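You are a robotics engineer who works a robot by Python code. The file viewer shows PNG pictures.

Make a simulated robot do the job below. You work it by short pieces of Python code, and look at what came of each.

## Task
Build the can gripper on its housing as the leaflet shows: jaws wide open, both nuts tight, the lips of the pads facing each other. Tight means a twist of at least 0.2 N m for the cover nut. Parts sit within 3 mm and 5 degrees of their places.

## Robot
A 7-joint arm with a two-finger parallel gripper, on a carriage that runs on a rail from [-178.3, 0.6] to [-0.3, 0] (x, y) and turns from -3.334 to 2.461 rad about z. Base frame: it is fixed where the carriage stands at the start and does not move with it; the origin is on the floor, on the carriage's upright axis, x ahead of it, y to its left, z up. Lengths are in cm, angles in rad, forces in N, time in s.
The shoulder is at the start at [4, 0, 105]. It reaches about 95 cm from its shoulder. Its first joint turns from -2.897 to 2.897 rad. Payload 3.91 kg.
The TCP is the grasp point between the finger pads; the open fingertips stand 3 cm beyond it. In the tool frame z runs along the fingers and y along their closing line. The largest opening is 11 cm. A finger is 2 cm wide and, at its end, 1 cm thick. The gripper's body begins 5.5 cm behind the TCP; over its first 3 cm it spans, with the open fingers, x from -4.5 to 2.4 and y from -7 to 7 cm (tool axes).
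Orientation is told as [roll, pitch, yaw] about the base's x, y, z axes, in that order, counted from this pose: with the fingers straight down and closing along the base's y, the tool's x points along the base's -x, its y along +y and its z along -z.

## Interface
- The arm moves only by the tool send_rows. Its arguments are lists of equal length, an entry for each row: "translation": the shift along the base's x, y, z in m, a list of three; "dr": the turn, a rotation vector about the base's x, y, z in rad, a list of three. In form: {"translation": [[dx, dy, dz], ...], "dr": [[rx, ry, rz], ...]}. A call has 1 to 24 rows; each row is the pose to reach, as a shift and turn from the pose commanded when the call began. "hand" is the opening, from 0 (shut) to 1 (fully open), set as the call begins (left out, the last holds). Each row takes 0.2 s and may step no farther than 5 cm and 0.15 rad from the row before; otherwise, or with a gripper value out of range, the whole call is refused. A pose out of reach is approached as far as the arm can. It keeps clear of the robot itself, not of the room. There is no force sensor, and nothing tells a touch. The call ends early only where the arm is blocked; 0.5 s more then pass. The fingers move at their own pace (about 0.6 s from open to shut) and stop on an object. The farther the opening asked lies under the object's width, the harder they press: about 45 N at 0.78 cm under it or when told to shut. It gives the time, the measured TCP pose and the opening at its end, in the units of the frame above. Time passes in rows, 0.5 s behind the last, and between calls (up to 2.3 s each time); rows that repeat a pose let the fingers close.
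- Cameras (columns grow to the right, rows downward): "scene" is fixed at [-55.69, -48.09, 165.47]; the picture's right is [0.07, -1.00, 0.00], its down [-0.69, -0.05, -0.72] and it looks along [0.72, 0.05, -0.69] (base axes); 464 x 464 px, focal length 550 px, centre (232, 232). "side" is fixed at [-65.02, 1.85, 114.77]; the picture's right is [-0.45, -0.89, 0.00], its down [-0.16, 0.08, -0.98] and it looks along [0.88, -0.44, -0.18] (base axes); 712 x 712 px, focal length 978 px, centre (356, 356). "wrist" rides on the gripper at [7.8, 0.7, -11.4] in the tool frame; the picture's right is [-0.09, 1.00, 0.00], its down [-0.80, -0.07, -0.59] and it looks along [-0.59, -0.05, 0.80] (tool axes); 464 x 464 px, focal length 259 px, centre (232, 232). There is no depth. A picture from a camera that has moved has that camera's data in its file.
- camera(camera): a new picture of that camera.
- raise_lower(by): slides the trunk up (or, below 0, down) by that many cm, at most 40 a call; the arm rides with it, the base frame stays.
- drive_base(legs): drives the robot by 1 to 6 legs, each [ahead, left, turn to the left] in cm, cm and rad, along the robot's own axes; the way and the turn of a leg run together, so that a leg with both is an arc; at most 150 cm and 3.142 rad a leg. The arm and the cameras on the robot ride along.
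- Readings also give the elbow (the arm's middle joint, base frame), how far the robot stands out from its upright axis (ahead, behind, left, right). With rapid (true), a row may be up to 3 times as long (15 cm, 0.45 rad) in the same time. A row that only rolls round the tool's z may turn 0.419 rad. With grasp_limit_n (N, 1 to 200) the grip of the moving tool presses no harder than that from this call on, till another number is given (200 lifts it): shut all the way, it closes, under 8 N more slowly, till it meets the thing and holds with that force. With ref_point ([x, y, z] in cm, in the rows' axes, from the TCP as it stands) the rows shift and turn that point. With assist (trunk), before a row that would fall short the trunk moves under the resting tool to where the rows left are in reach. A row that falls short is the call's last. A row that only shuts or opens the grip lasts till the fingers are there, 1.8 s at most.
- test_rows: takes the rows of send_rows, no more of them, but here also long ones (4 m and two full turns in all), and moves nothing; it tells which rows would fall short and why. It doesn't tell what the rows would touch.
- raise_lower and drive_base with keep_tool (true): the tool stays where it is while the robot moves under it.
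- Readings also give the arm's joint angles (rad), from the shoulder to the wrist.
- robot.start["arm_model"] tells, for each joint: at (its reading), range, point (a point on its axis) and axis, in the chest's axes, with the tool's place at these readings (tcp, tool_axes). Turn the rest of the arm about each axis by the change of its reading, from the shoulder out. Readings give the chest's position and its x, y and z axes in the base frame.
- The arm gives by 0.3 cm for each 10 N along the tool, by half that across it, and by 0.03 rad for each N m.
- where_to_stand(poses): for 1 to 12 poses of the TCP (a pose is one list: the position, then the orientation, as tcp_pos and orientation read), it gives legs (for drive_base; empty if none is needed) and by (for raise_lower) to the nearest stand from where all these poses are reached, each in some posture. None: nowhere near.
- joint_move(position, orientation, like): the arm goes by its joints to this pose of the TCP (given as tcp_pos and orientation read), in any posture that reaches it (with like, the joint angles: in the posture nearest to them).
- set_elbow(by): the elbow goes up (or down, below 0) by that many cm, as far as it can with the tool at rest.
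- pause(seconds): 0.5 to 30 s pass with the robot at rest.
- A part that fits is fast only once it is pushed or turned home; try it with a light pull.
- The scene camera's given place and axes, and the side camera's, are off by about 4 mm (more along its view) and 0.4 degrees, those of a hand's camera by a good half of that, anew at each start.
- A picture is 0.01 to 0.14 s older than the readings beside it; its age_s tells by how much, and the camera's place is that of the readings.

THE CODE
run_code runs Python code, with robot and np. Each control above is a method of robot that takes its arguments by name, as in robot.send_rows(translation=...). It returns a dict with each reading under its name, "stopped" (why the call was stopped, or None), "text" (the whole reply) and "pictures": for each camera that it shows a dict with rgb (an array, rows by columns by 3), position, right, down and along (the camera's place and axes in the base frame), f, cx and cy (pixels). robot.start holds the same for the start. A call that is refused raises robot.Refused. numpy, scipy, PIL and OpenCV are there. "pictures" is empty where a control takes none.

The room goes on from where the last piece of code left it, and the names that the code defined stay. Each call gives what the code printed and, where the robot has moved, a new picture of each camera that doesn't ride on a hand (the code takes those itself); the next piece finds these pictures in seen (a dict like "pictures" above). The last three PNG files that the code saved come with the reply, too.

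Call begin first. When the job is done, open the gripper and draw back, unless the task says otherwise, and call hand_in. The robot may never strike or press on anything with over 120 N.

Request:
begin()

```text
The code runs in /workdir/runs/start0.
time_s: 0.0
tcp_pos: [-28.66, -27.36, 115.29]
orientation: [0.001, 0.001, -0.001]
finger_gap: 11.0
joint angles: [2.372, 0.086, -0.077, 1.78, 0.007, 1.276, -2.45]
elbow: [-1.41, -4.76, 142.63]
trunk travel left (down, up): [-49.5, 9.5]
robot x, y, heading: [0.19, -0.08, -0.001]
stands out: [20.9, 199.4, 22.0, 34.3]
chest position: [-0.04, -0.02, 104.98]
chest axes: [[1.0, 0.0, 0.0], [0.0, 1.0, 0.0], [0.0, 0.0, 1.0]]
at 0 s; pictures: scene, side
```

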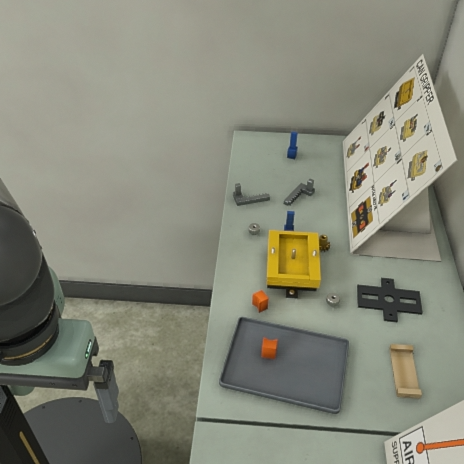

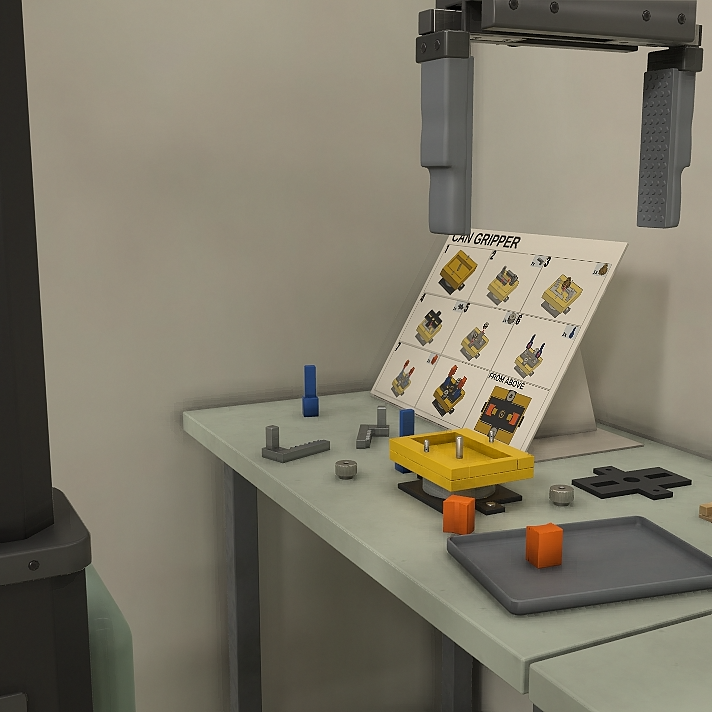

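```python
import numpy as np, cv2, os
from PIL import Image
s=robot.start
for k,v in s.items():
    if k!='pictures': print(k, v)
for k,p in s['pictures'].items():
    print(k,{a:(b if a!='rgb' else b.shape) for a,b in p.items()})
r=robot.camera(camera='wrist')
print(r['text'])
p=r['pictures']['wrist']
print({a:(b if a!='rgb' else b.shape) for a,b in p.items()})
Image.fromarray(p['rgb']).save('w.png')
im=Image.fromarray(s['pictures']['side']['rgb']).crop((360,220,640,460)).resize((1120,960),Image.LANCZOS); im.save('a.png')
im=Image.fromarray(s['pictures']['scene']['rgb']).crop((200,110,464,430)).resize((1056,1280),Image.LANCZOS); im.save('b.png')
```

```text
stopped None
text time_s: 0.0
tcp_pos: [-28.66, -27.36, 115.29]
orientation: [0.001, 0.001, -0.001]
finger_gap: 11.0
joint angles: [2.372, 0.086, -0.077, 1.78, 0.007, 1.276, -2.45]
elbow: [-1.41, -4.76, 142.63]
trunk travel left (down, up): [-49.5, 9.5]
robot x, y, heading: [0.19, -0.08, -0.001]
stands out: [20.9, 199.4, 22.0, 34.3]
chest position: [-0.04, -0.02, 104.98]
chest axes: [[1.0, 0.0, 0.0], [0.0, 1.0, 0.0], [0.0, 0.0, 1.0]]
time_s 0.0
tcp_pos [-28.66, -27.36, 115.29]
orientation [0.001, 0.001, -0.001]
finger_gap 11.0
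joint angles [2.372, 0.086, -0.077, 1.78, 0.007, 1.276, -2.45]
elbow [-1.41, -4.76, 142.63]
trunk travel left (down, up) [-49.5, 9.5]
robot x, y, heading [0.19, -0.08, -0.001]
stands out [20.9, 199.4, 22.0, 34.3]
chest position [-0.04, -0.02, 104.98]
chest axes [[1.0, 0.0, 0.0], [0.0, 1.0, 0.0], [0.0, 0.0, 1.0]]
arm_model {'at': [2.37225, 0.0857, -0.07645, 1.77954, 0.00681, 1.27671, -2.45044], 'range': [[-2.86234, 2.86234], [-1.46608, 2.05949], [-2.56563, 2.56563], [0.03491, 2.56563], [-2.86234, 2.86234], [-2.00713, 2.00713], [-3.00197, 3.00197]], 'point': [[4.0, 0.0, -16.0], [4.0, 0.0, 0.0], [3.3, -0.68, 11.36], [-1.23, -4.67, 37.54], [-10.56, -12.41, 37.82], [-28.61, -27.35, 30.72], [-28.61, -27.35, 23.72]], 'axis': [[0.0, 0.0, -1.0], [0.6957, -0.7184, 0.0], [-0.0614, -0.0595, 0.9963], [0.6389, -0.7692, -0.0065], [-0.7374, -0.61, -0.2899], [0.6374, -0.7705, 0.0], [0.0, 0.0, -1.0]], 'slides': [False, False, False, False, False, False, False], 'tcp': [-28.61, -27.35, 10.22], 'tool_axes': [[-1.0, 0.0, 0.0], [0.0, 1.0, 0.0], [0.0, 0.0, -1.0]]}
scene {'position': array([-55.69, -48.09, 165.47]), 'right': array([ 0.0722, -0.9974,  0.    ]), 'down': array([-0.6916, -0.05  , -0.7206]), 'along': array([ 0.7187,  0.052 , -0.6934]), 'f': 549.5, 'cx': 232.0, 'cy': 232.0, 'age_s': 0.053, 'rgb': (464, 464, 3)}
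wrist {'position': array([-36.35, -26.57, 126.66]), 'right': array([ 8.790e-02,  9.961e-01, -2.000e-04]), 'down': array([ 0.8015, -0.0706,  0.5938]), 'along': array([ 0.5915, -0.0524, -0.8046]), 'f': 258.8, 'cx': 232.0, 'cy': 232.0, 'age_s': 0.033, 'rgb': (464, 464, 3)}
side {'position': array([-65.02,   1.85, 114.77]), 'right': array([-0.4516, -0.8922,  0.    ]), 'down': array([-0.1634,  0.0827, -0.9831]), 'along': array([ 0.8771, -0.4439, -0.1831]), 'f': 978.1, 'cx': 356.0, 'cy': 356.0, 'age_s': 0.039, 'rgb': (712, 712, 3)}
taken
{'position': array([-36.35, -26.57, 126.66]), 'right': array([ 8.790e-02,  9.961e-01, -2.000e-04]), 'down': array([ 0.8015, -0.0706,  0.5938]), 'along': array([ 0.5915, -0.0524, -0.8046]), 'f': 258.8, 'cx': 232.0, 'cy': 232.0, 'age_s': 0.033, 'rgb': (464, 464, 3)}
at 0 s; pictures: w.png, a.png, b.png
```

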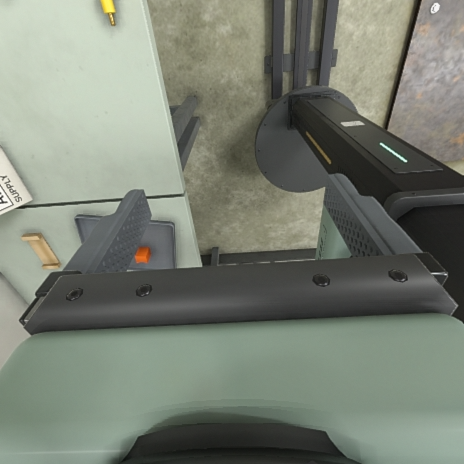

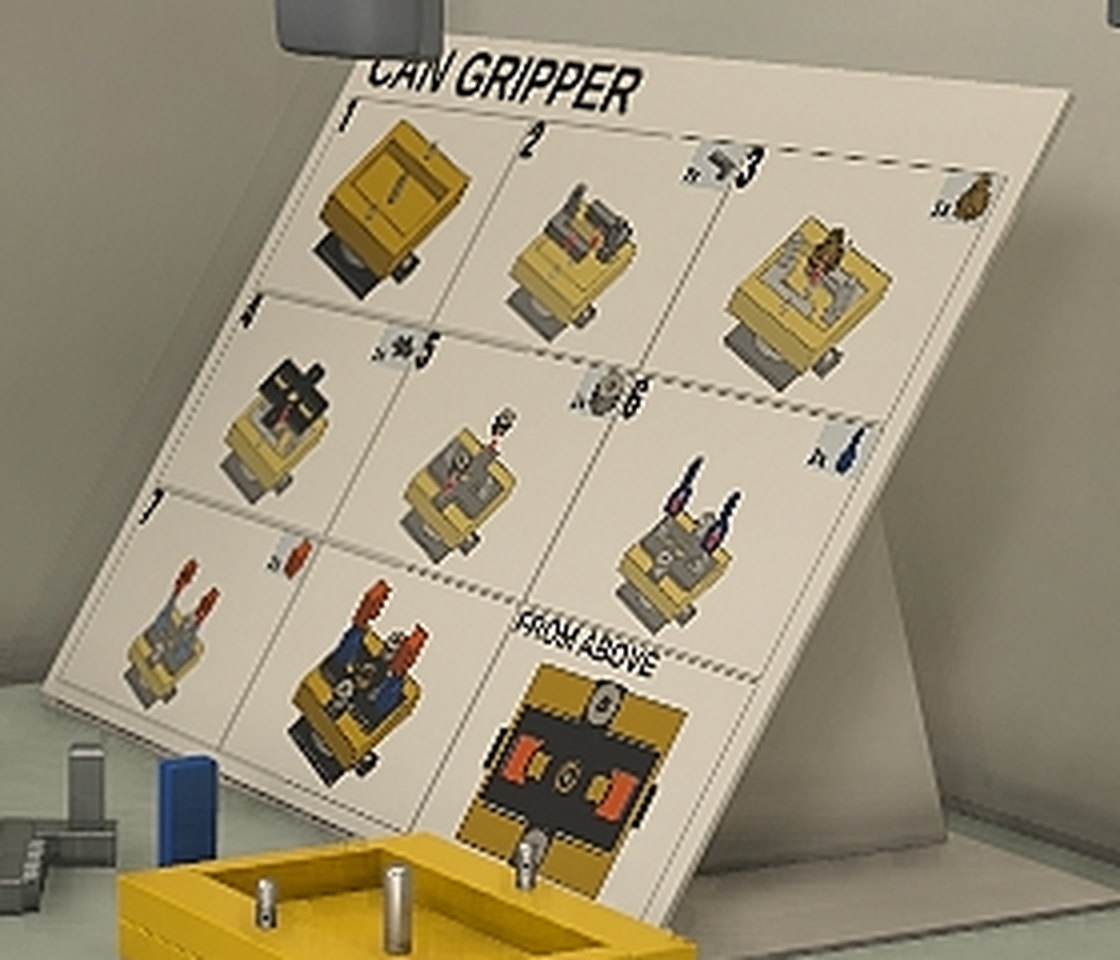

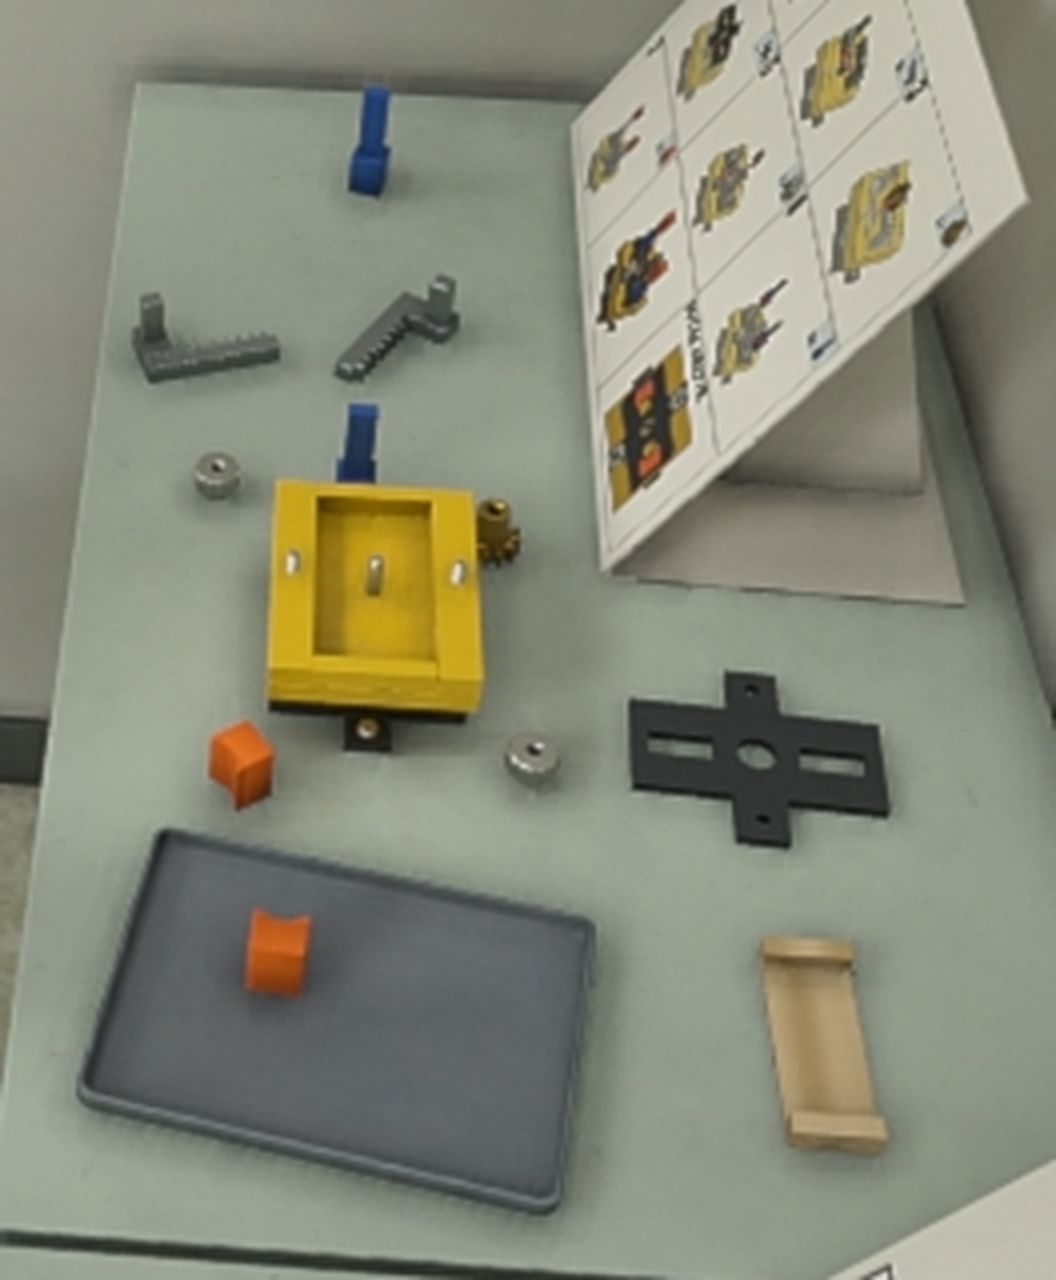

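```python
from scipy.spatial.transform import Rotation as Rot
def ray(p,u,v):
    d=np.array(p['along'])+np.array(p['right'])*(u-p['cx'])/p['f']+np.array(p['down'])*(v-p['cy'])/p['f']
    return np.array(p['position'],float), d/np.linalg.norm(d)
def proj(p,X):
    X=np.atleast_2d(np.array(X,float))-np.array(p['position'])
    z=X@np.array(p['along'])
    o=np.stack([p['cx']+p['f']*(X@np.array(p['right']))/z, p['cy']+p['f']*(X@np.array(p['down']))/z],1)
    return o if len(o)>1 else o[0]
def tri(*obs):
    A=np.zeros((3,3));b=np.zeros(3)
    for p,u,v in obs:
        o,d=ray(p,u,v);M=np.eye(3)-np.outer(d,d);A+=M;b+=M@o
    X=np.linalg.solve(A,b)
    return X,[np.round(proj(p,X)-[u,v],1) for p,u,v in obs]
def onz(p,u,v,z):
    o,d=ray(p,u,v);return o+d*(z-o[2])/d[2]
np.set_printoptions(precision=3,suppress=True,linewidth=150)
S0=s['pictures']['scene'];D0=s['pictures']['side']
pts={'corner':((234,131),(183,412)),'pin top':((293.6,249.5),(459.5,437)),'stud L':((273,248.5),(426,439.5)),'stud R':((315,251),(492,430.5)),
'nut1':((254,226.5),(346,463)),'nut2':((333.5,297.5),(562,487)),'blue top':((294,133),(309.5,365)),'blue2 top':((291,211.5),(407,410)),
'rack1 post':((237.5,184),(272,427)),'rack2 post':((311,180),(381.5,407)),'cover hole':((389.5,298.5),(632,480)),
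'leaf TR':((456.7,160),(628.5,242.5)),'leaf BL':((342.8,141.5),(370.5,392)),
'pad2':((269.5,341),(544,527)),'pad1':((260.5,294.5),(459,498))}
for k,(a,b) in pts.items():
    print(k,*tri((S0,*a),(D0,*b)))
```

```text
corner [ 73.58  -39.298  79.76 ] [array([0., 0.]), array([-0.1, -0. ])]
pin top [ 21.975 -54.844  86.549] [array([-0. , -0.1]), array([0.1, 0.1])]
stud L [ 21.877 -50.643  86.751] [array([-0.4, -0.5]), array([1. , 0.7])]
stud R [ 21.73  -59.026  86.785] [array([-0.3, -0.4]), array([0.8, 0.5])]
nut1 [ 33.218 -46.56   81.721] [array([0., 0.]), array([-0.1, -0. ])]
nut2 [ 14.048 -62.845  81.946] [array([-0.3, -0.5]), array([0.9, 0.6])]
blue top [ 62.392 -55.16   87.406] [array([-0.3, -0.3]), array([0.5, 0.4])]
blue2 top [ 32.546 -54.31   87.324] [array([-0.1, -0.1]), array([0.2, 0.1])]
rack1 post [ 45.24  -42.142  83.794] [array([0.2, 0.3]), array([-0.6, -0.4])]
rack2 post [ 48.23  -59.383  83.752] [array([-0.1, -0.2]), array([0.3, 0.2])]
cover hole [ 15.678 -74.123  80.631] [array([-0.3, -0.4]), array([0.8, 0.5])]
leaf TR [ 27.264 -82.476 106.403] [array([-0.6, -0.8]), array([1.3, 0.7])]
leaf BL [ 69.478 -68.86   80.608] [array([-0.1, -0.2]), array([0.3, 0.2])]
pad2 [  1.571 -50.647  83.763] [array([0.1, 0.2]), array([-0.3, -0.2])]
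pad1 [ 12.392 -48.664  83.471] [array([0., 0.]), array([-0.1, -0. ])]
at 0 s; pictures: none, as the robot has not moved
```

```python
R0=np.diag([-1.,1,-1])
def o2R(o): return Rot.from_euler('xyz',o).as_matrix()@R0
def R2o(R): return Rot.from_matrix(R@R0.T).as_euler('xyz')
def Ryaw(yaw,tilt=0.,side=0.):
    # tilt>0: fingers lean toward tool -x (away from camera side)
    return Rot.from_euler('z',yaw).as_matrix()@Rot.from_euler('y',-tilt).as_matrix()@Rot.from_euler('x',side).as_matrix()@R0
ST={'p':np.array(s['tcp_pos'],float),'R':o2R([0,0,0]),'last':s}
def upd(r):
    ST['last']=r; ST['mp']=np.array(r['tcp_pos'],float); ST['mR']=o2R(r['orientation'])
upd(s)
def show(r=None):
    r=r or ST['last']
    print('t',r['time_s'],'pos',r['tcp_pos'],'ori',r['orientation'],'gap',r['finger_gap'],'q',r['joint angles'],'stop',r['stopped'],'| cmd',ST['p'],R2o(ST['R']))
def mkrows(p,R,step=4.0,rstep=0.13,rv=None):
    dp=np.array(p,float)-ST['p']
    if rv is None: rv=Rot.from_matrix(R@ST['R'].T).as_rotvec()
    n=max(1,int(np.ceil(np.linalg.norm(dp)/step-1e-9)),int(np.ceil(np.linalg.norm(rv)/rstep-1e-9)))
    return dp,np.array(rv),n
def move(p=None,R=None,step=4.0,rstep=0.13,hold=0,rv=None,verbose=True,**kw):
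    if p is None: p=ST['p'].copy()
    if R is None: R=ST['R'].copy()
    dp,rv,n=mkrows(p,R,step,rstep,rv)
    done=0
    while done<n:
        m=min(24-hold,n-done)
        T=[(dp*(i+1)/n/100).tolist() for i in range(m)];D=[(rv*(i+1)/n).tolist() for i in range(m)]
        if done+m==n: T+= [T[-1]]*hold; D+=[D[-1]]*hold
        r=robot.send_rows(translation=T,dr=D,**kw)
        upd(r)
        ST['p']=ST['p']+dp*m/n; ST['R']=Rot.from_rotvec(rv*m/n).as_matrix()@ST['R']
        done+=m
        if r['stopped']:
            print('STOPPED',r['text']); ST['p']=ST['mp'].copy(); ST['R']=ST['mR'].copy(); break
    if verbose: show(r)
    return r
def test(p,R):
    dp,rv,n=mkrows(p,R); n=min(n,24)
    r=robot.test_rows(translation=[(dp*(i+1)/n/100).tolist() for i in range(n)],dr=[(rv*(i+1)/n).tolist() for i in range(n)])
    print(r['text'])
PICS={}
def snap(name,scale=2,save=True):
    r=robot.camera(camera='wrist');p=dict(r['pictures']['wrist'])
    p['tp']=ST['mp'].copy();p['tR']=ST['mR'].copy();p['cp']=ST['p'].copy();p['cR']=ST['R'].copy();p['q']=ST['last']['joint angles'];p['gap']=ST['last']['finger_gap']
    PICS[name]=p
    if save: Image.fromarray(p['rgb']).resize((464*scale,464*scale),Image.LANCZOS).save(name+'.png')
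    return p
def crop(p,box,k,fn):
    im=Image.fromarray(p['rgb']).crop(box); im=im.resize((im.width*k,im.height*k),Image.LANCZOS); im.save(fn)
test([0,-50,115],Ryaw(-0.8))
r=move([0,-48,115],Ryaw(-0.8))
r=move([22,-55,108],Ryaw(-np.pi/2))
print(r['text'])
p=snap('o1')
print(r.keys())
```

```text
every row is in reach
t 2.3 pos [0.04, -47.92, 115.13] ori [-0.003, 0.002, -0.8] gap 11.0 q [1.843, 0.236, 0.232, 1.602, -0.059, 1.309, -0.801] stop None | cmd [  0. -48. 115.] [ 0.   0.  -0.8]
t 4.3 pos [22.25, -54.92, 108.04] ori [-0.004, -0.002, -1.573] gap 11.0 q [1.372, 0.534, 0.185, 1.354, -0.101, 1.262, 0.391] stop None | cmd [ 22. -55. 108.] [ 0.     0.    -1.571]
time_s: 4.3
tcp_pos: [22.25, -54.92, 108.04]
orientation: [-0.004, -0.002, -1.573]
finger_gap: 11.0
joint angles: [1.372, 0.534, 0.185, 1.354, -0.101, 1.262, 0.391]
elbow: [9.17, -22.0, 135.7]
joints allow a turn about the tool's z of: [3.316, -3.84]
trunk travel left (down, up): [-49.5, 9.5]
robot x, y, heading: [0.19, -0.08, -0.001]
stands out: [29.2, 199.4, 22.0, 60.0]
chest position: [0.01, -0.06, 104.89]
chest axes: [[1.0, 0.0, 0.0], [0.0, 1.0, 0.0001], [0.0, -0.0001, 1.0]]
dict_keys(['stopped', 'text', 'time_s', 'tcp_pos', 'orientation', 'finger_gap', 'joint angles', 'elbow', "joints allow a turn about the tool's z of", 'trunk travel left (down, up)', 'robot x, y, heading', 'stands out', 'chest position', 'chest axes', 'pictures'])
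at 4 s; pictures: scene, side, o1.png
```

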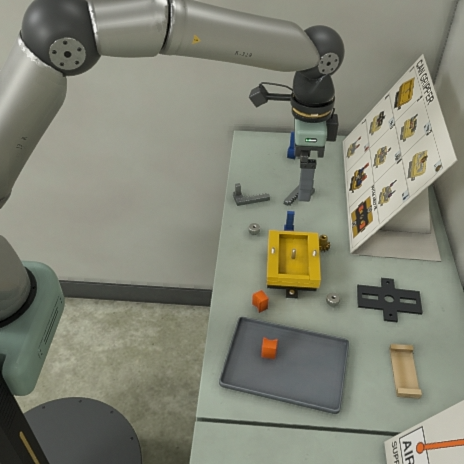

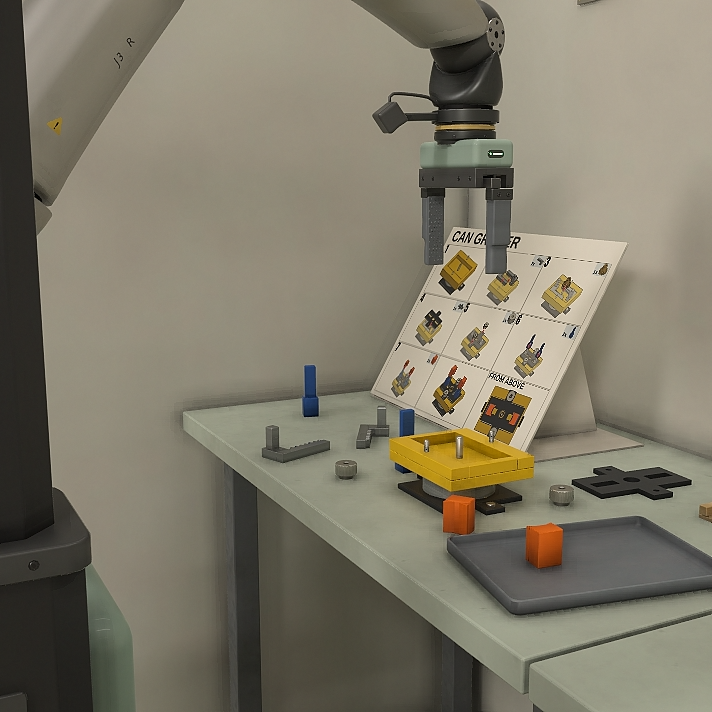

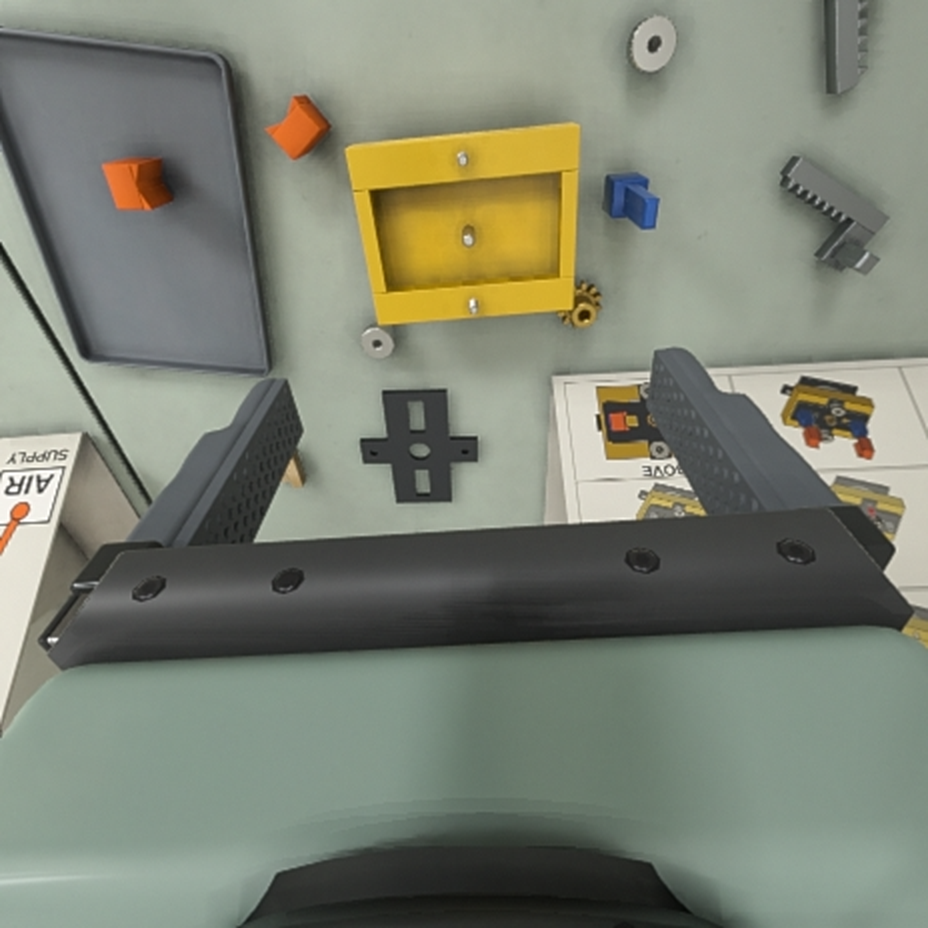

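```python
p=PICS['o1']
CT=p['mR'].T if 'mR' in p else p['tR'].T
CAM_t=CT@(p['position']-p['tp']); CAM_R=CT@np.stack([p['right'],p['down'],p['along']],1)
print(CAM_t,CAM_R)
def tcp_for_cam(c,R): return np.array(c,float)-R@CAM_t
nL=np.array([0.03,0.87,0.49]);nL/=np.linalg.norm(nL)
Lc=np.array([48,-75.3,93.5]); upL=np.array([0,-0.49,0.87])
R=Ryaw(-np.pi/2,0.8)
print(R[:,2])
tp=tcp_for_cam(Lc+upL*2+nL*24,R);print(tp)
test(tp,R)
move([35,-58,112],Ryaw(-np.pi/2,0.5))
move(tp,R)
p=snap('L0',save=False)
Image.fromarray(p['rgb'][::-1,::-1]).resize((1392,1392),Image.LANCZOS).crop((0,450,1392,1392)).save('L0.png')
```

```text
[  7.889   0.587 -11.438] [[-0.085 -0.801 -0.593]
 [ 0.996 -0.07  -0.05 ]
 [-0.002 -0.595  0.804]]
[ 0.    -0.717 -0.697]
[ 48.134 -69.079 104.702]
every row is in reach
t 5.6 pos [35.02, -57.89, 111.92] ori [0.0, -0.501, -1.568] gap 11.0 q [1.07, 0.503, 0.108, 1.356, -0.417, 0.895, 0.78] stop None | cmd [ 35. -58. 112.] [ 0.    -0.5   -1.571]
t 7.0 pos [48.28, -69.03, 104.71] ori [0.004, -0.795, -1.575] gap 11.0 q [0.867, 1.004, -0.059, 0.761, -0.599, 0.815, 0.984] stop None | cmd [ 48.134 -69.079 104.702] [-0.    -0.8   -1.571]
at 7 s; pictures: scene, side, L0.png
```

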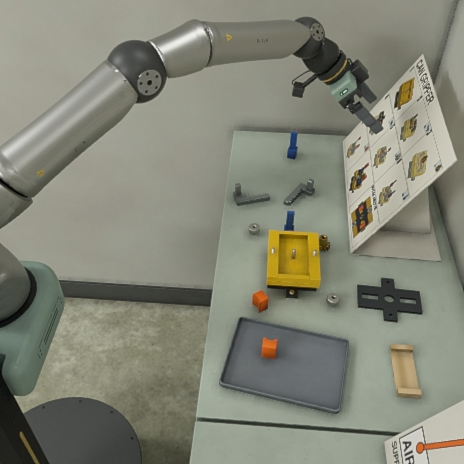

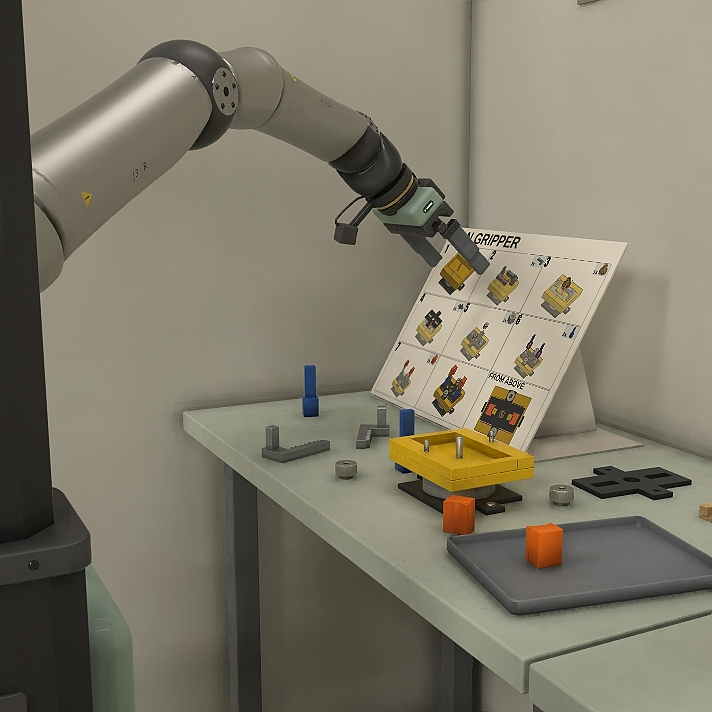

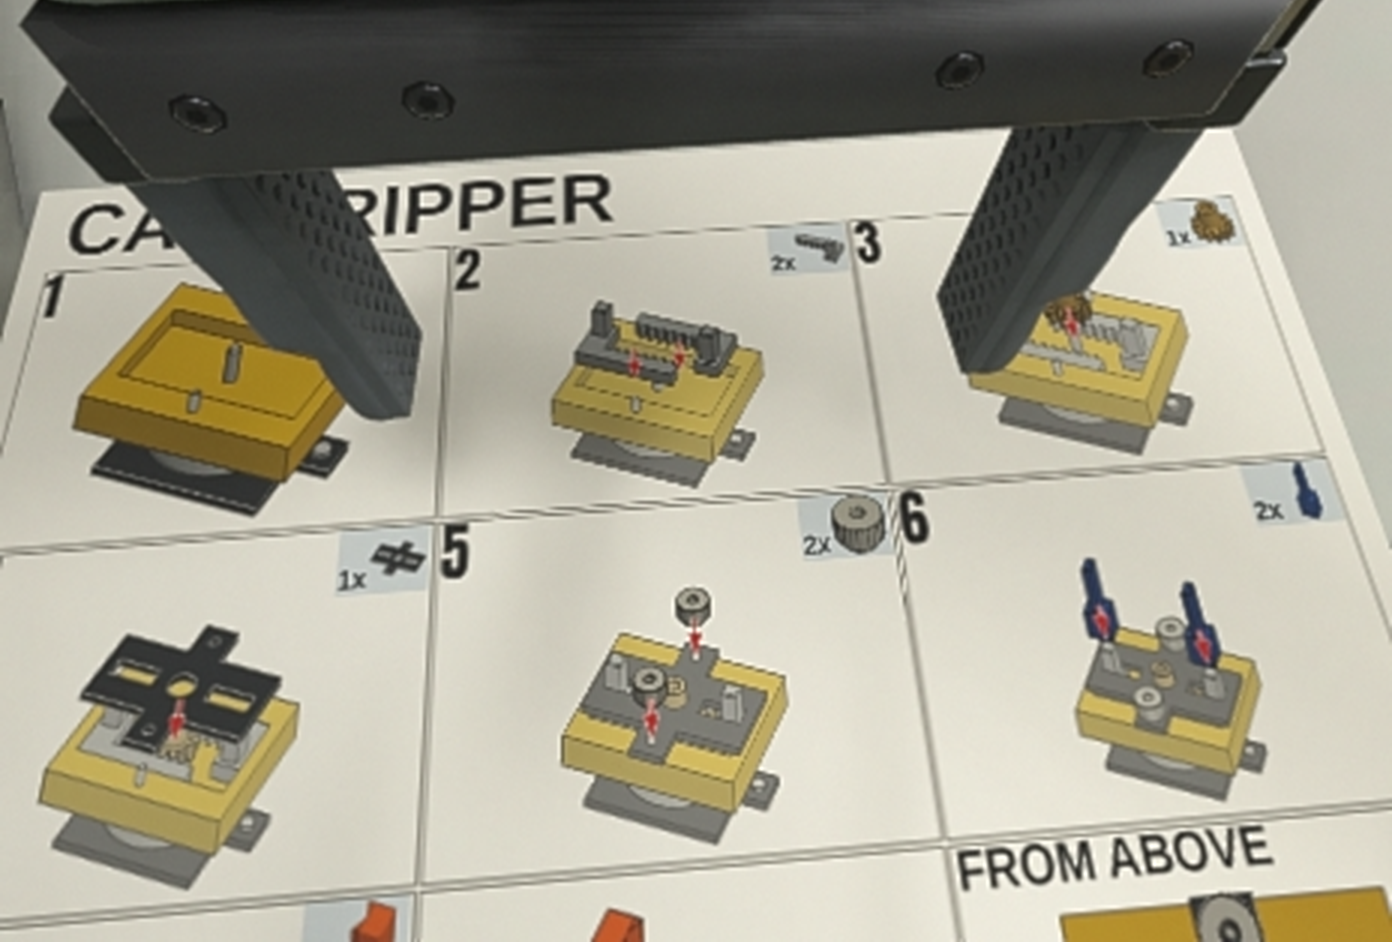

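```python
def rect(p,cx,cu,w=16,h=11,k=70):
    ex=np.cross(upL,nL); ex/=np.linalg.norm(ex); eu=np.cross(nL,ex)
    xs,ys=np.meshgrid(np.arange(w*k)/k-w/2+cx,h/2-np.arange(h*k)/k+cu)
    X=Lc+xs.reshape(-1,1)*ex+ys.reshape(-1,1)*eu
    uv=proj(p,X).astype(np.float32).reshape(h*k,w*k,2)
    return cv2.remap(p['rgb'],uv[...,0],uv[...,1],cv2.INTER_CUBIC)
R=Ryaw(-np.pi/2,0.8)
move(tcp_for_cam(Lc+upL*6+nL*20.5+[0,0,0],R),R); p=snap('L2',save=False); a=rect(p,0,7.5)
move(tcp_for_cam(Lc+upL*6+nL*20.5+[-13,0.4,0],R),R); p=snap('L3',save=False); b=rect(p,13,7.5)
Image.fromarray(np.vstack([a,b])).save('a.png')
R=Ryaw(-np.pi/2,0.6)
move(tcp_for_cam(Lc+upL*-2.5+nL*21+[-13,0.4,0],R),R); p=snap('L9',save=False); a=rect(p,13,-10)
move(tcp_for_cam(Lc+upL*-2.5+nL*21+[4,0,0],R),R); p=snap('L8',save=False); b=rect(p,-6,-10,w=28,k=50)
Image.fromarray(a).save('b.png');Image.fromarray(b).save('c.png')
```

```text
t 7.8 pos [48.02, -72.68, 105.83] ori [0.004, -0.798, -1.576] gap 11.0 q [0.923, 1.255, 0.009, 0.227, -0.534, 1.04, 0.777] stop None | cmd [ 48.029 -74.088 106.465] [-0.    -0.8   -1.571]
t 9.4 pos [35.14, -72.25, 105.98] ori [0.006, -0.799, -1.574] gap 11.0 q [1.058, 0.813, -0.035, 1.094, -0.607, 0.59, 0.899] stop None | cmd [ 35.029 -73.688 106.465] [-0.    -0.8   -1.571]
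t 10.5 pos [35.08, -66.87, 96.05] ori [0.0, -0.603, -1.574] gap 11.0 q [1.073, 0.827, 0.024, 1.276, -0.572, 0.572, 0.925] stop None | cmd [ 35.044 -68.355  96.64 ] [-0.    -0.6   -1.571]
t 12.1 pos [52.01, -67.36, 96.04] ori [-0.002, -0.601, -1.572] gap 11.0 q [0.869, 1.274, 0.051, 0.391, -0.492, 1.049, 0.862] stop None | cmd [ 52.044 -68.755  96.64 ] [-0.    -0.6   -1.571]
at 12 s; pictures: scene, side, a.png, b.png, c.png
```

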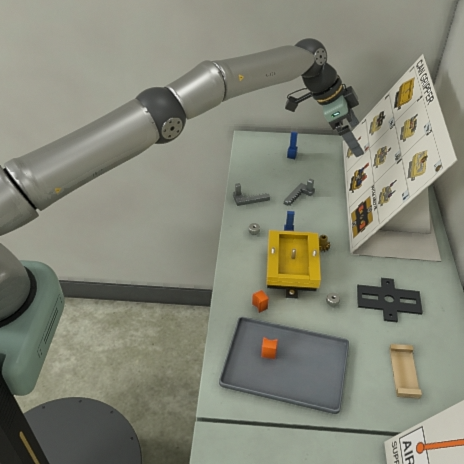

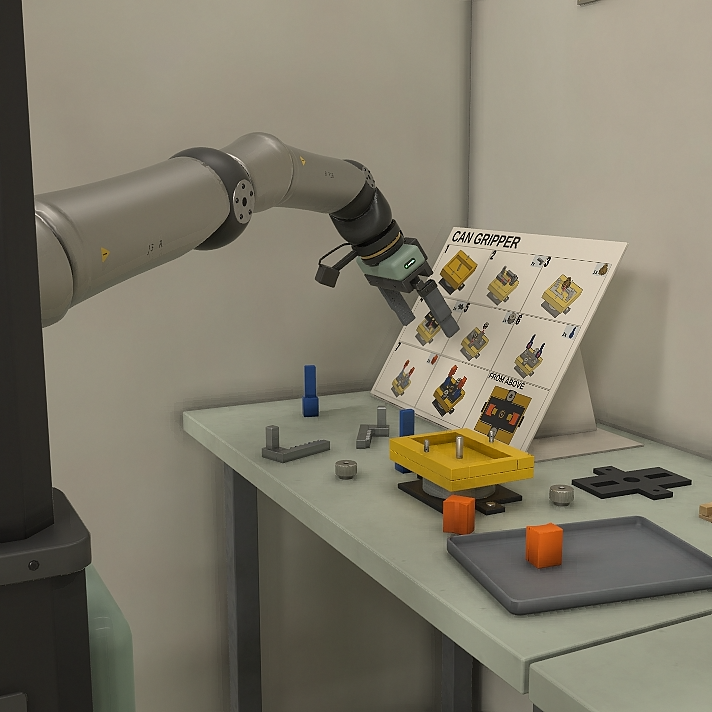

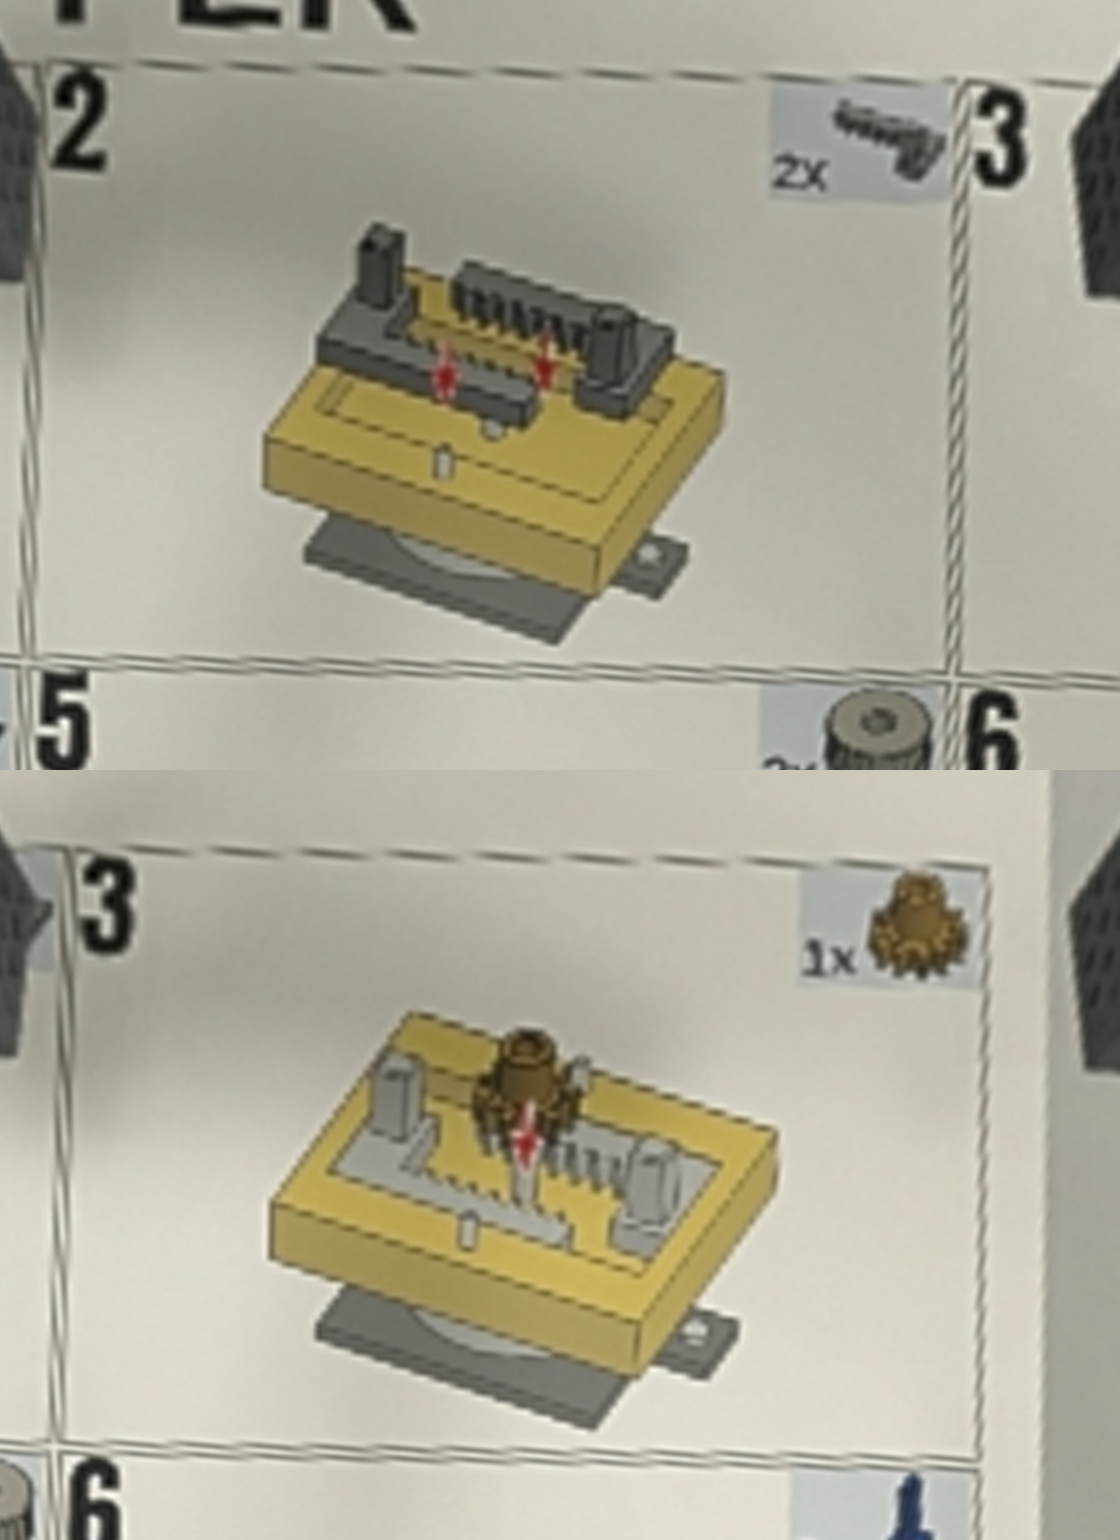

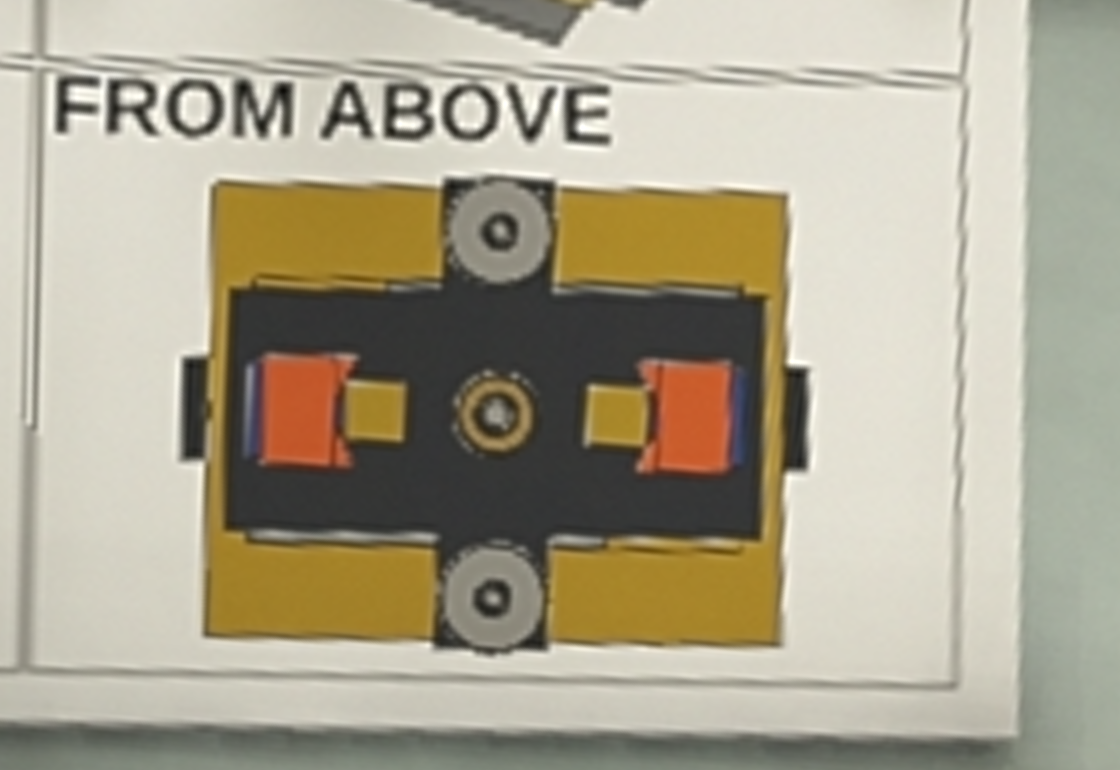

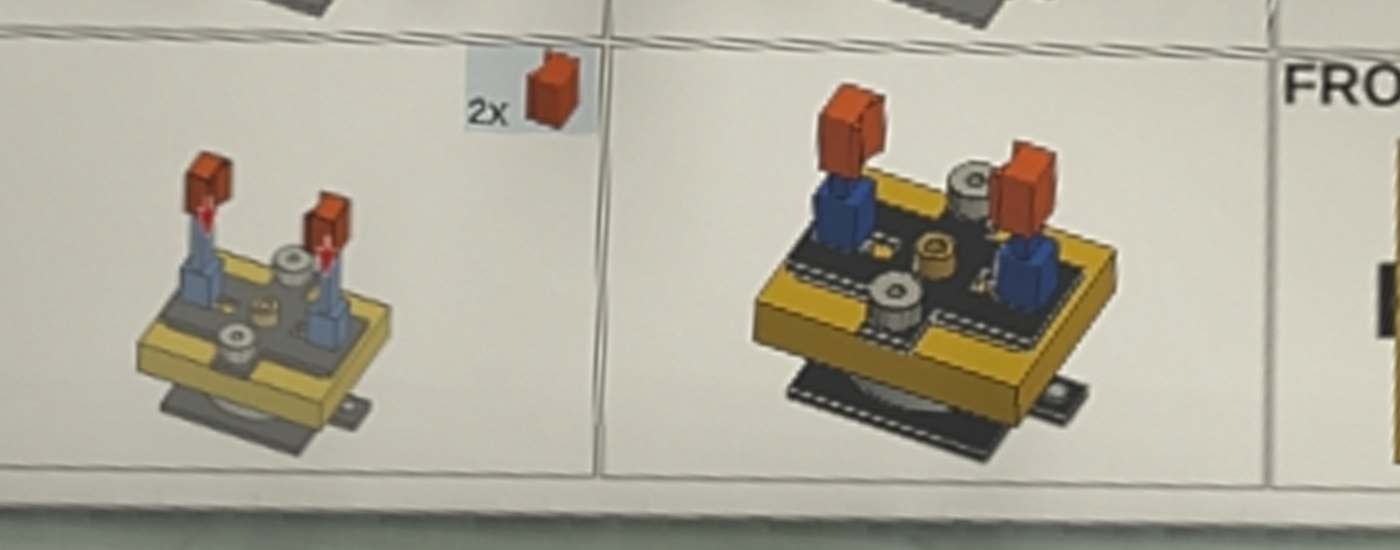

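```python
for k,p in PICS.items():
    Rc=np.stack([p['right'],p['down'],p['along']],1)
    print(k,'meas',p['tR'].T@(p['position']-p['tp']),Rot.from_matrix(p['tR'].T@Rc@CAM_R.T).as_rotvec(),'cmd',p['cR'].T@(p['position']-p['cp']),Rot.from_matrix(p['cR'].T@Rc@CAM_R.T).as_rotvec())
ST['p']=ST['p']+np.array([0,1.42,-0.58])
r=move([45,-58,105],Ryaw(-np.pi/2,0.3))
r=move([22,-57,102],Ryaw(-np.pi/2,0.0))
print(r['text'])
for i in range(3):
    r=robot.pause(seconds=0.5); upd(r); show(r); p=snap('h%d'%i,save=(i==0)); print(p['position'],p['along'],p['right'])
```

```text
o1 meas [  7.889   0.587 -11.438] [ 0. -0. -0.] cmd [  7.99   0.9  -11.46] [ 0.004 -0.002  0.002]
L0 meas [  7.841   0.758 -11.445] [ 0.004 -0.     0.002] cmd [  7.81    0.916 -11.526] [0.003 0.005 0.005]
L2 meas [  7.765   0.685 -11.412] [0.    0.001 0.003] cmd [  9.176   0.701 -11.995] [0.    0.003 0.007]
L3 meas [  7.801   0.645 -11.44 ] [ 0.003 -0.     0.003] cmd [  9.138   0.731 -12.143] [-0.001  0.001  0.005]
L9 meas [  7.641   0.779 -11.514] [0.001 0.003 0.002] cmd [  9.231   0.856 -11.841] [ 0.003 -0.     0.005]
L8 meas [  7.821   0.792 -11.462] [0.001 0.002 0.003] cmd [  9.321   0.796 -11.745] [0.004 0.001 0.004]
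t 13.5 pos [44.99, -57.98, 105.06] ori [0.003, -0.302, -1.568] gap 11.0 q [0.997, 0.819, 0.197, 0.97, -0.368, 1.148, 0.808] stop None | cmd [ 45. -58. 105.] [-0.    -0.3   -1.571]
t 15.2 pos [22.03, -57.07, 101.92] ori [0.0, 0.0, -1.568] gap 11.0 q [1.431, 0.641, 0.264, 1.361, -0.171, 1.161, 0.417] stop None | cmd [ 22. -57. 102.] [ 0.     0.    -1.571]
time_s: 15.2
tcp_pos: [22.03, -57.07, 101.92]
orientation: [0.0, 0.0, -1.568]
finger_gap: 11.0
joint angles: [1.431, 0.641, 0.264, 1.361, -0.171, 1.161, 0.417]
elbow: [8.52, -25.47, 133.49]
joints allow a turn about the tool's z of: [3.316, -3.84]
trunk travel left (down, up): [-49.5, 9.5]
robot x, y, heading: [0.19, -0.08, -0.001]
stands out: [29.1, 199.4, 22.0, 62.3]
chest position: [-0.01, -0.04, 105.08]
chest axes: [[1.0, 0.0, 0.0001], [0.0, 1.0, 0.0002], [-0.0001, -0.0002, 1.0]]
t 15.7 pos [22.06, -57.06, 101.93] ori [0.0, 0.0, -1.568] gap 11.0 q [1.429, 0.641, 0.264, 1.36, -0.173, 1.161, 0.419] stop None | cmd [ 22. -57. 102.] [ 0.     0.    -1.571]
[ 22.89 -49.19 113.32] [-0.049 -0.594 -0.803] [ 0.997 -0.083  0.001]
t 16.2 pos [22.06, -57.06, 101.93] ori [0.0, 0.0, -1.568] gap 11.0 q [1.429, 0.641, 0.264, 1.36, -0.173, 1.161, 0.419] stop None | cmd [ 22. -57. 102.] [ 0.     0.    -1.571]
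[ 22.9  -49.19 113.32] [-0.049 -0.594 -0.803] [ 0.997 -0.083  0.001]
t 16.7 pos [22.06, -57.06, 101.93] ori [0.0, 0.0, -1.568] gap 11.0 q [1.429, 0.641, 0.264, 1.36, -0.173, 1.161, 0.419] stop None | cmd [ 22. -57. 102.] [ 0.     0.    -1.571]
[ 22.9  -49.19 113.32] [-0.049 -0.594 -0.803] [ 0.997 -0.083  0.001]
at 17 s; pictures: scene, side, h0.png
```

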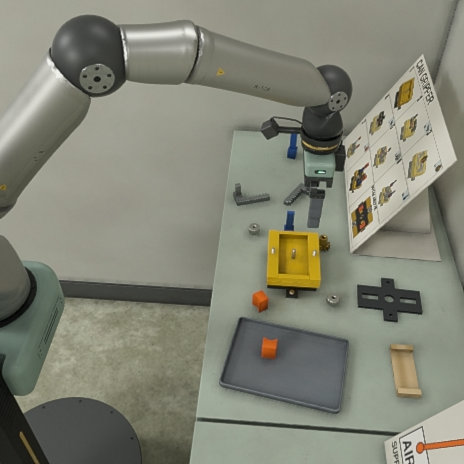

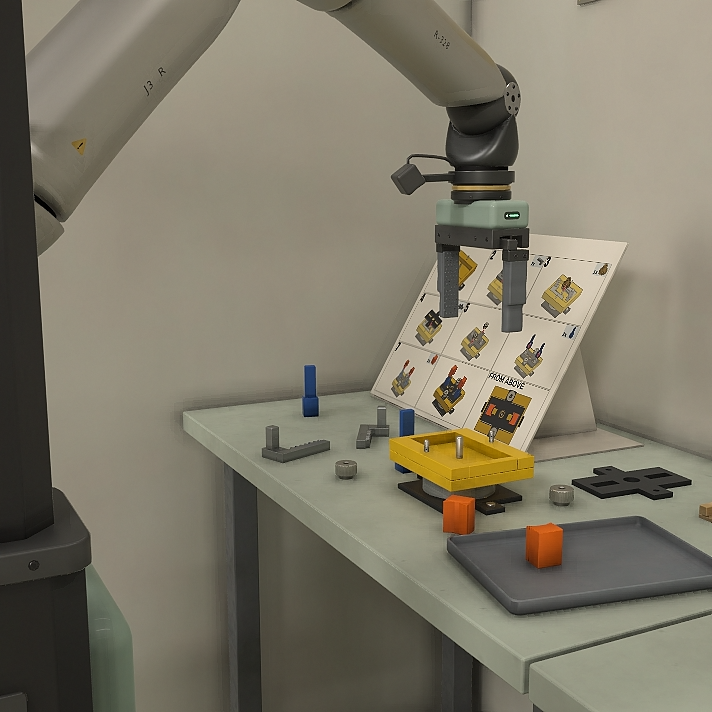

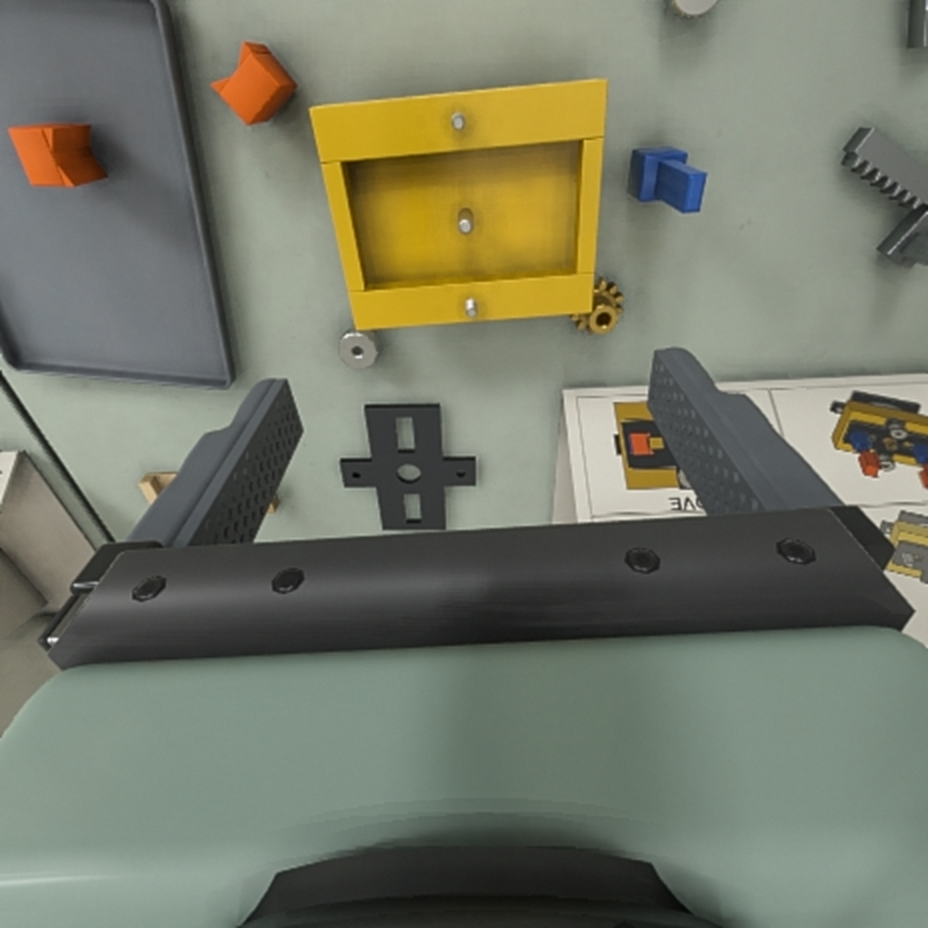

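```python
_move=move
def move(p=None,R=None,**kw):
    r=_move(p,R,**kw)
    e=np.linalg.norm(ST['mp']-ST['p'])
    if e>0.45: print('!! off by',ST['mp']-ST['p'], [l for l in r['text'].split('\n') if 'short' in l or 'row' in l])
    return r
def view(name,X,yaw,z,ahead=2.0,tilt=0.,lat=0.,**kw):
    R=Ryaw(yaw,tilt); f=np.array([np.cos(yaw),np.sin(yaw),0]); l=np.array([-np.sin(yaw),np.cos(yaw),0])
    p=np.array([X[0],X[1],z])+f*ahead+l*lat
    move(p,R,hold=1,**kw)
    return snap(name,save=False)
H0=[22,-54.8]
names=[]
for i,(yaw,z,a,t,l) in enumerate([(-np.pi/2,94,2,0,0),(-np.pi/4,94,2,0,0),(0,94,2,0,0),(np.pi/4,95,2,0,0),(np.pi/2,94,2,0,0),(0.3,100,0,0,3),(-1.0,97,2,0.4,-2),(-2.3,94,2,0,0),(-np.pi,94,2,0,0),(-2.8,98,1,0.3,2),(-np.pi/2,92,-1,0,0)]):
    view('c%d'%i,H0,yaw,z,a,t,l); names.append('c%d'%i)
def sheet(names,fn,box=(0,0,464,290),cols=3,k=1):
    ims=[cv2.resize(PICS[n]['rgb'][box[1]:box[3],box[0]:box[2]],None,fx=k,fy=k,interpolation=cv2.INTER_CUBIC) for n in names]
    while len(ims)%cols: ims.append(np.zeros_like(ims[0]))
    Image.fromarray(np.vstack([np.hstack(ims[i:i+cols]) for i in range(0,len(ims),cols)])).save(fn)
sheet(names,'a.png')
crop(PICS['c0'],(80,0,400,240),4,'b.png')
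```

```text
t 18.0 pos [22.07, -56.85, 94.13] ori [-0.002, 0.0, -1.566] gap 11.0 q [1.412, 0.719, 0.23, 1.454, -0.183, 0.988, 0.429] stop None | cmd [ 22.  -56.8  94. ] [ 0.     0.    -1.571]
t 19.7 pos [23.48, -56.38, 94.09] ori [-0.002, -0.002, -0.786] gap 11.0 q [1.508, 0.744, 0.417, 1.459, -0.33, 1.005, -0.229] stop None | cmd [ 23.414 -56.214  94.   ] [ 0.     0.    -0.785]
t 21.6 pos [23.99, -54.86, 94.01] ori [-0.002, -0.002, -0.001] gap 11.0 q [1.614, 0.759, 0.6, 1.508, -0.473, 1.019, -0.892] stop None | cmd [ 24.  -54.8  94. ] [-0.  0. -0.]
t 23.4 pos [23.34, -53.49, 95.04] ori [-0.004, 0.001, 0.789] gap 11.0 q [1.742, 0.768, 0.785, 1.566, -0.597, 1.058, -1.585] stop None | cmd [ 23.414 -53.386  95.   ] [0.    0.    0.785]
t 25.2 pos [22.12, -52.86, 93.98] ori [-0.003, 0.001, 1.571] gap 11.0 q [1.859, 0.836, 0.944, 1.616, -0.744, 1.084, -2.278] stop None | cmd [ 22.  -52.8  94. ] [0.    0.    1.571]
t 27.7 pos [21.08, -51.94, 100.11] ori [-0.002, -0.002, 0.296] gap 11.0 q [1.761, 0.625, 0.731, 1.604, -0.454, 1.089, -1.206] stop None | cmd [ 21.113 -51.934 100.   ] [0.  0.  0.3]
t 30.4 pos [21.42, -57.66, 97.09] ori [0.001, -0.399, -1.0] gap 11.0 q [1.637, 0.567, 0.424, 1.728, -0.202, 0.515, -0.161] stop None | cmd [ 21.398 -57.564  97.   ] [-0.  -0.4 -1. ]
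t 33.1 pos [20.69, -56.29, 94.13] ori [0.0, -0.002, -2.301] gap 11.0 q [1.29, 0.686, 0.012, 1.491, -0.01, 0.963, 1.025] stop None | cmd [ 20.667 -56.291  94.   ] [ 0.  -0.  -2.3]
t 35.1 pos [20.05, -54.86, 93.98] ori [0.0, 0.0, 3.139] gap 11.0 q [1.162, 0.656, -0.178, 1.559, 0.134, 0.939, 1.761] stop None | cmd [ 20.  -54.8  94. ] [ 0.     0.    -3.142]
t 36.4 pos [21.77, -57.17, 98.15] ori [-0.001, -0.301, -2.803] gap 11.0 q [1.002, 0.689, -0.258, 1.414, -0.155, 1.068, 1.676] stop None | cmd [ 21.728 -57.019  98.   ] [ 0.  -0.3 -2.8]
t 38.8 pos [22.03, -53.76, 91.98] ori [0.003, -0.002, -1.568] gap 11.0 q [1.388, 0.675, 0.195, 1.592, -0.155, 0.885, 0.435] stop None | cmd [ 22.  -53.8  92. ] [ 0.     0.    -1.571]
at 39 s; pictures: scene, side, a.png, b.png
```

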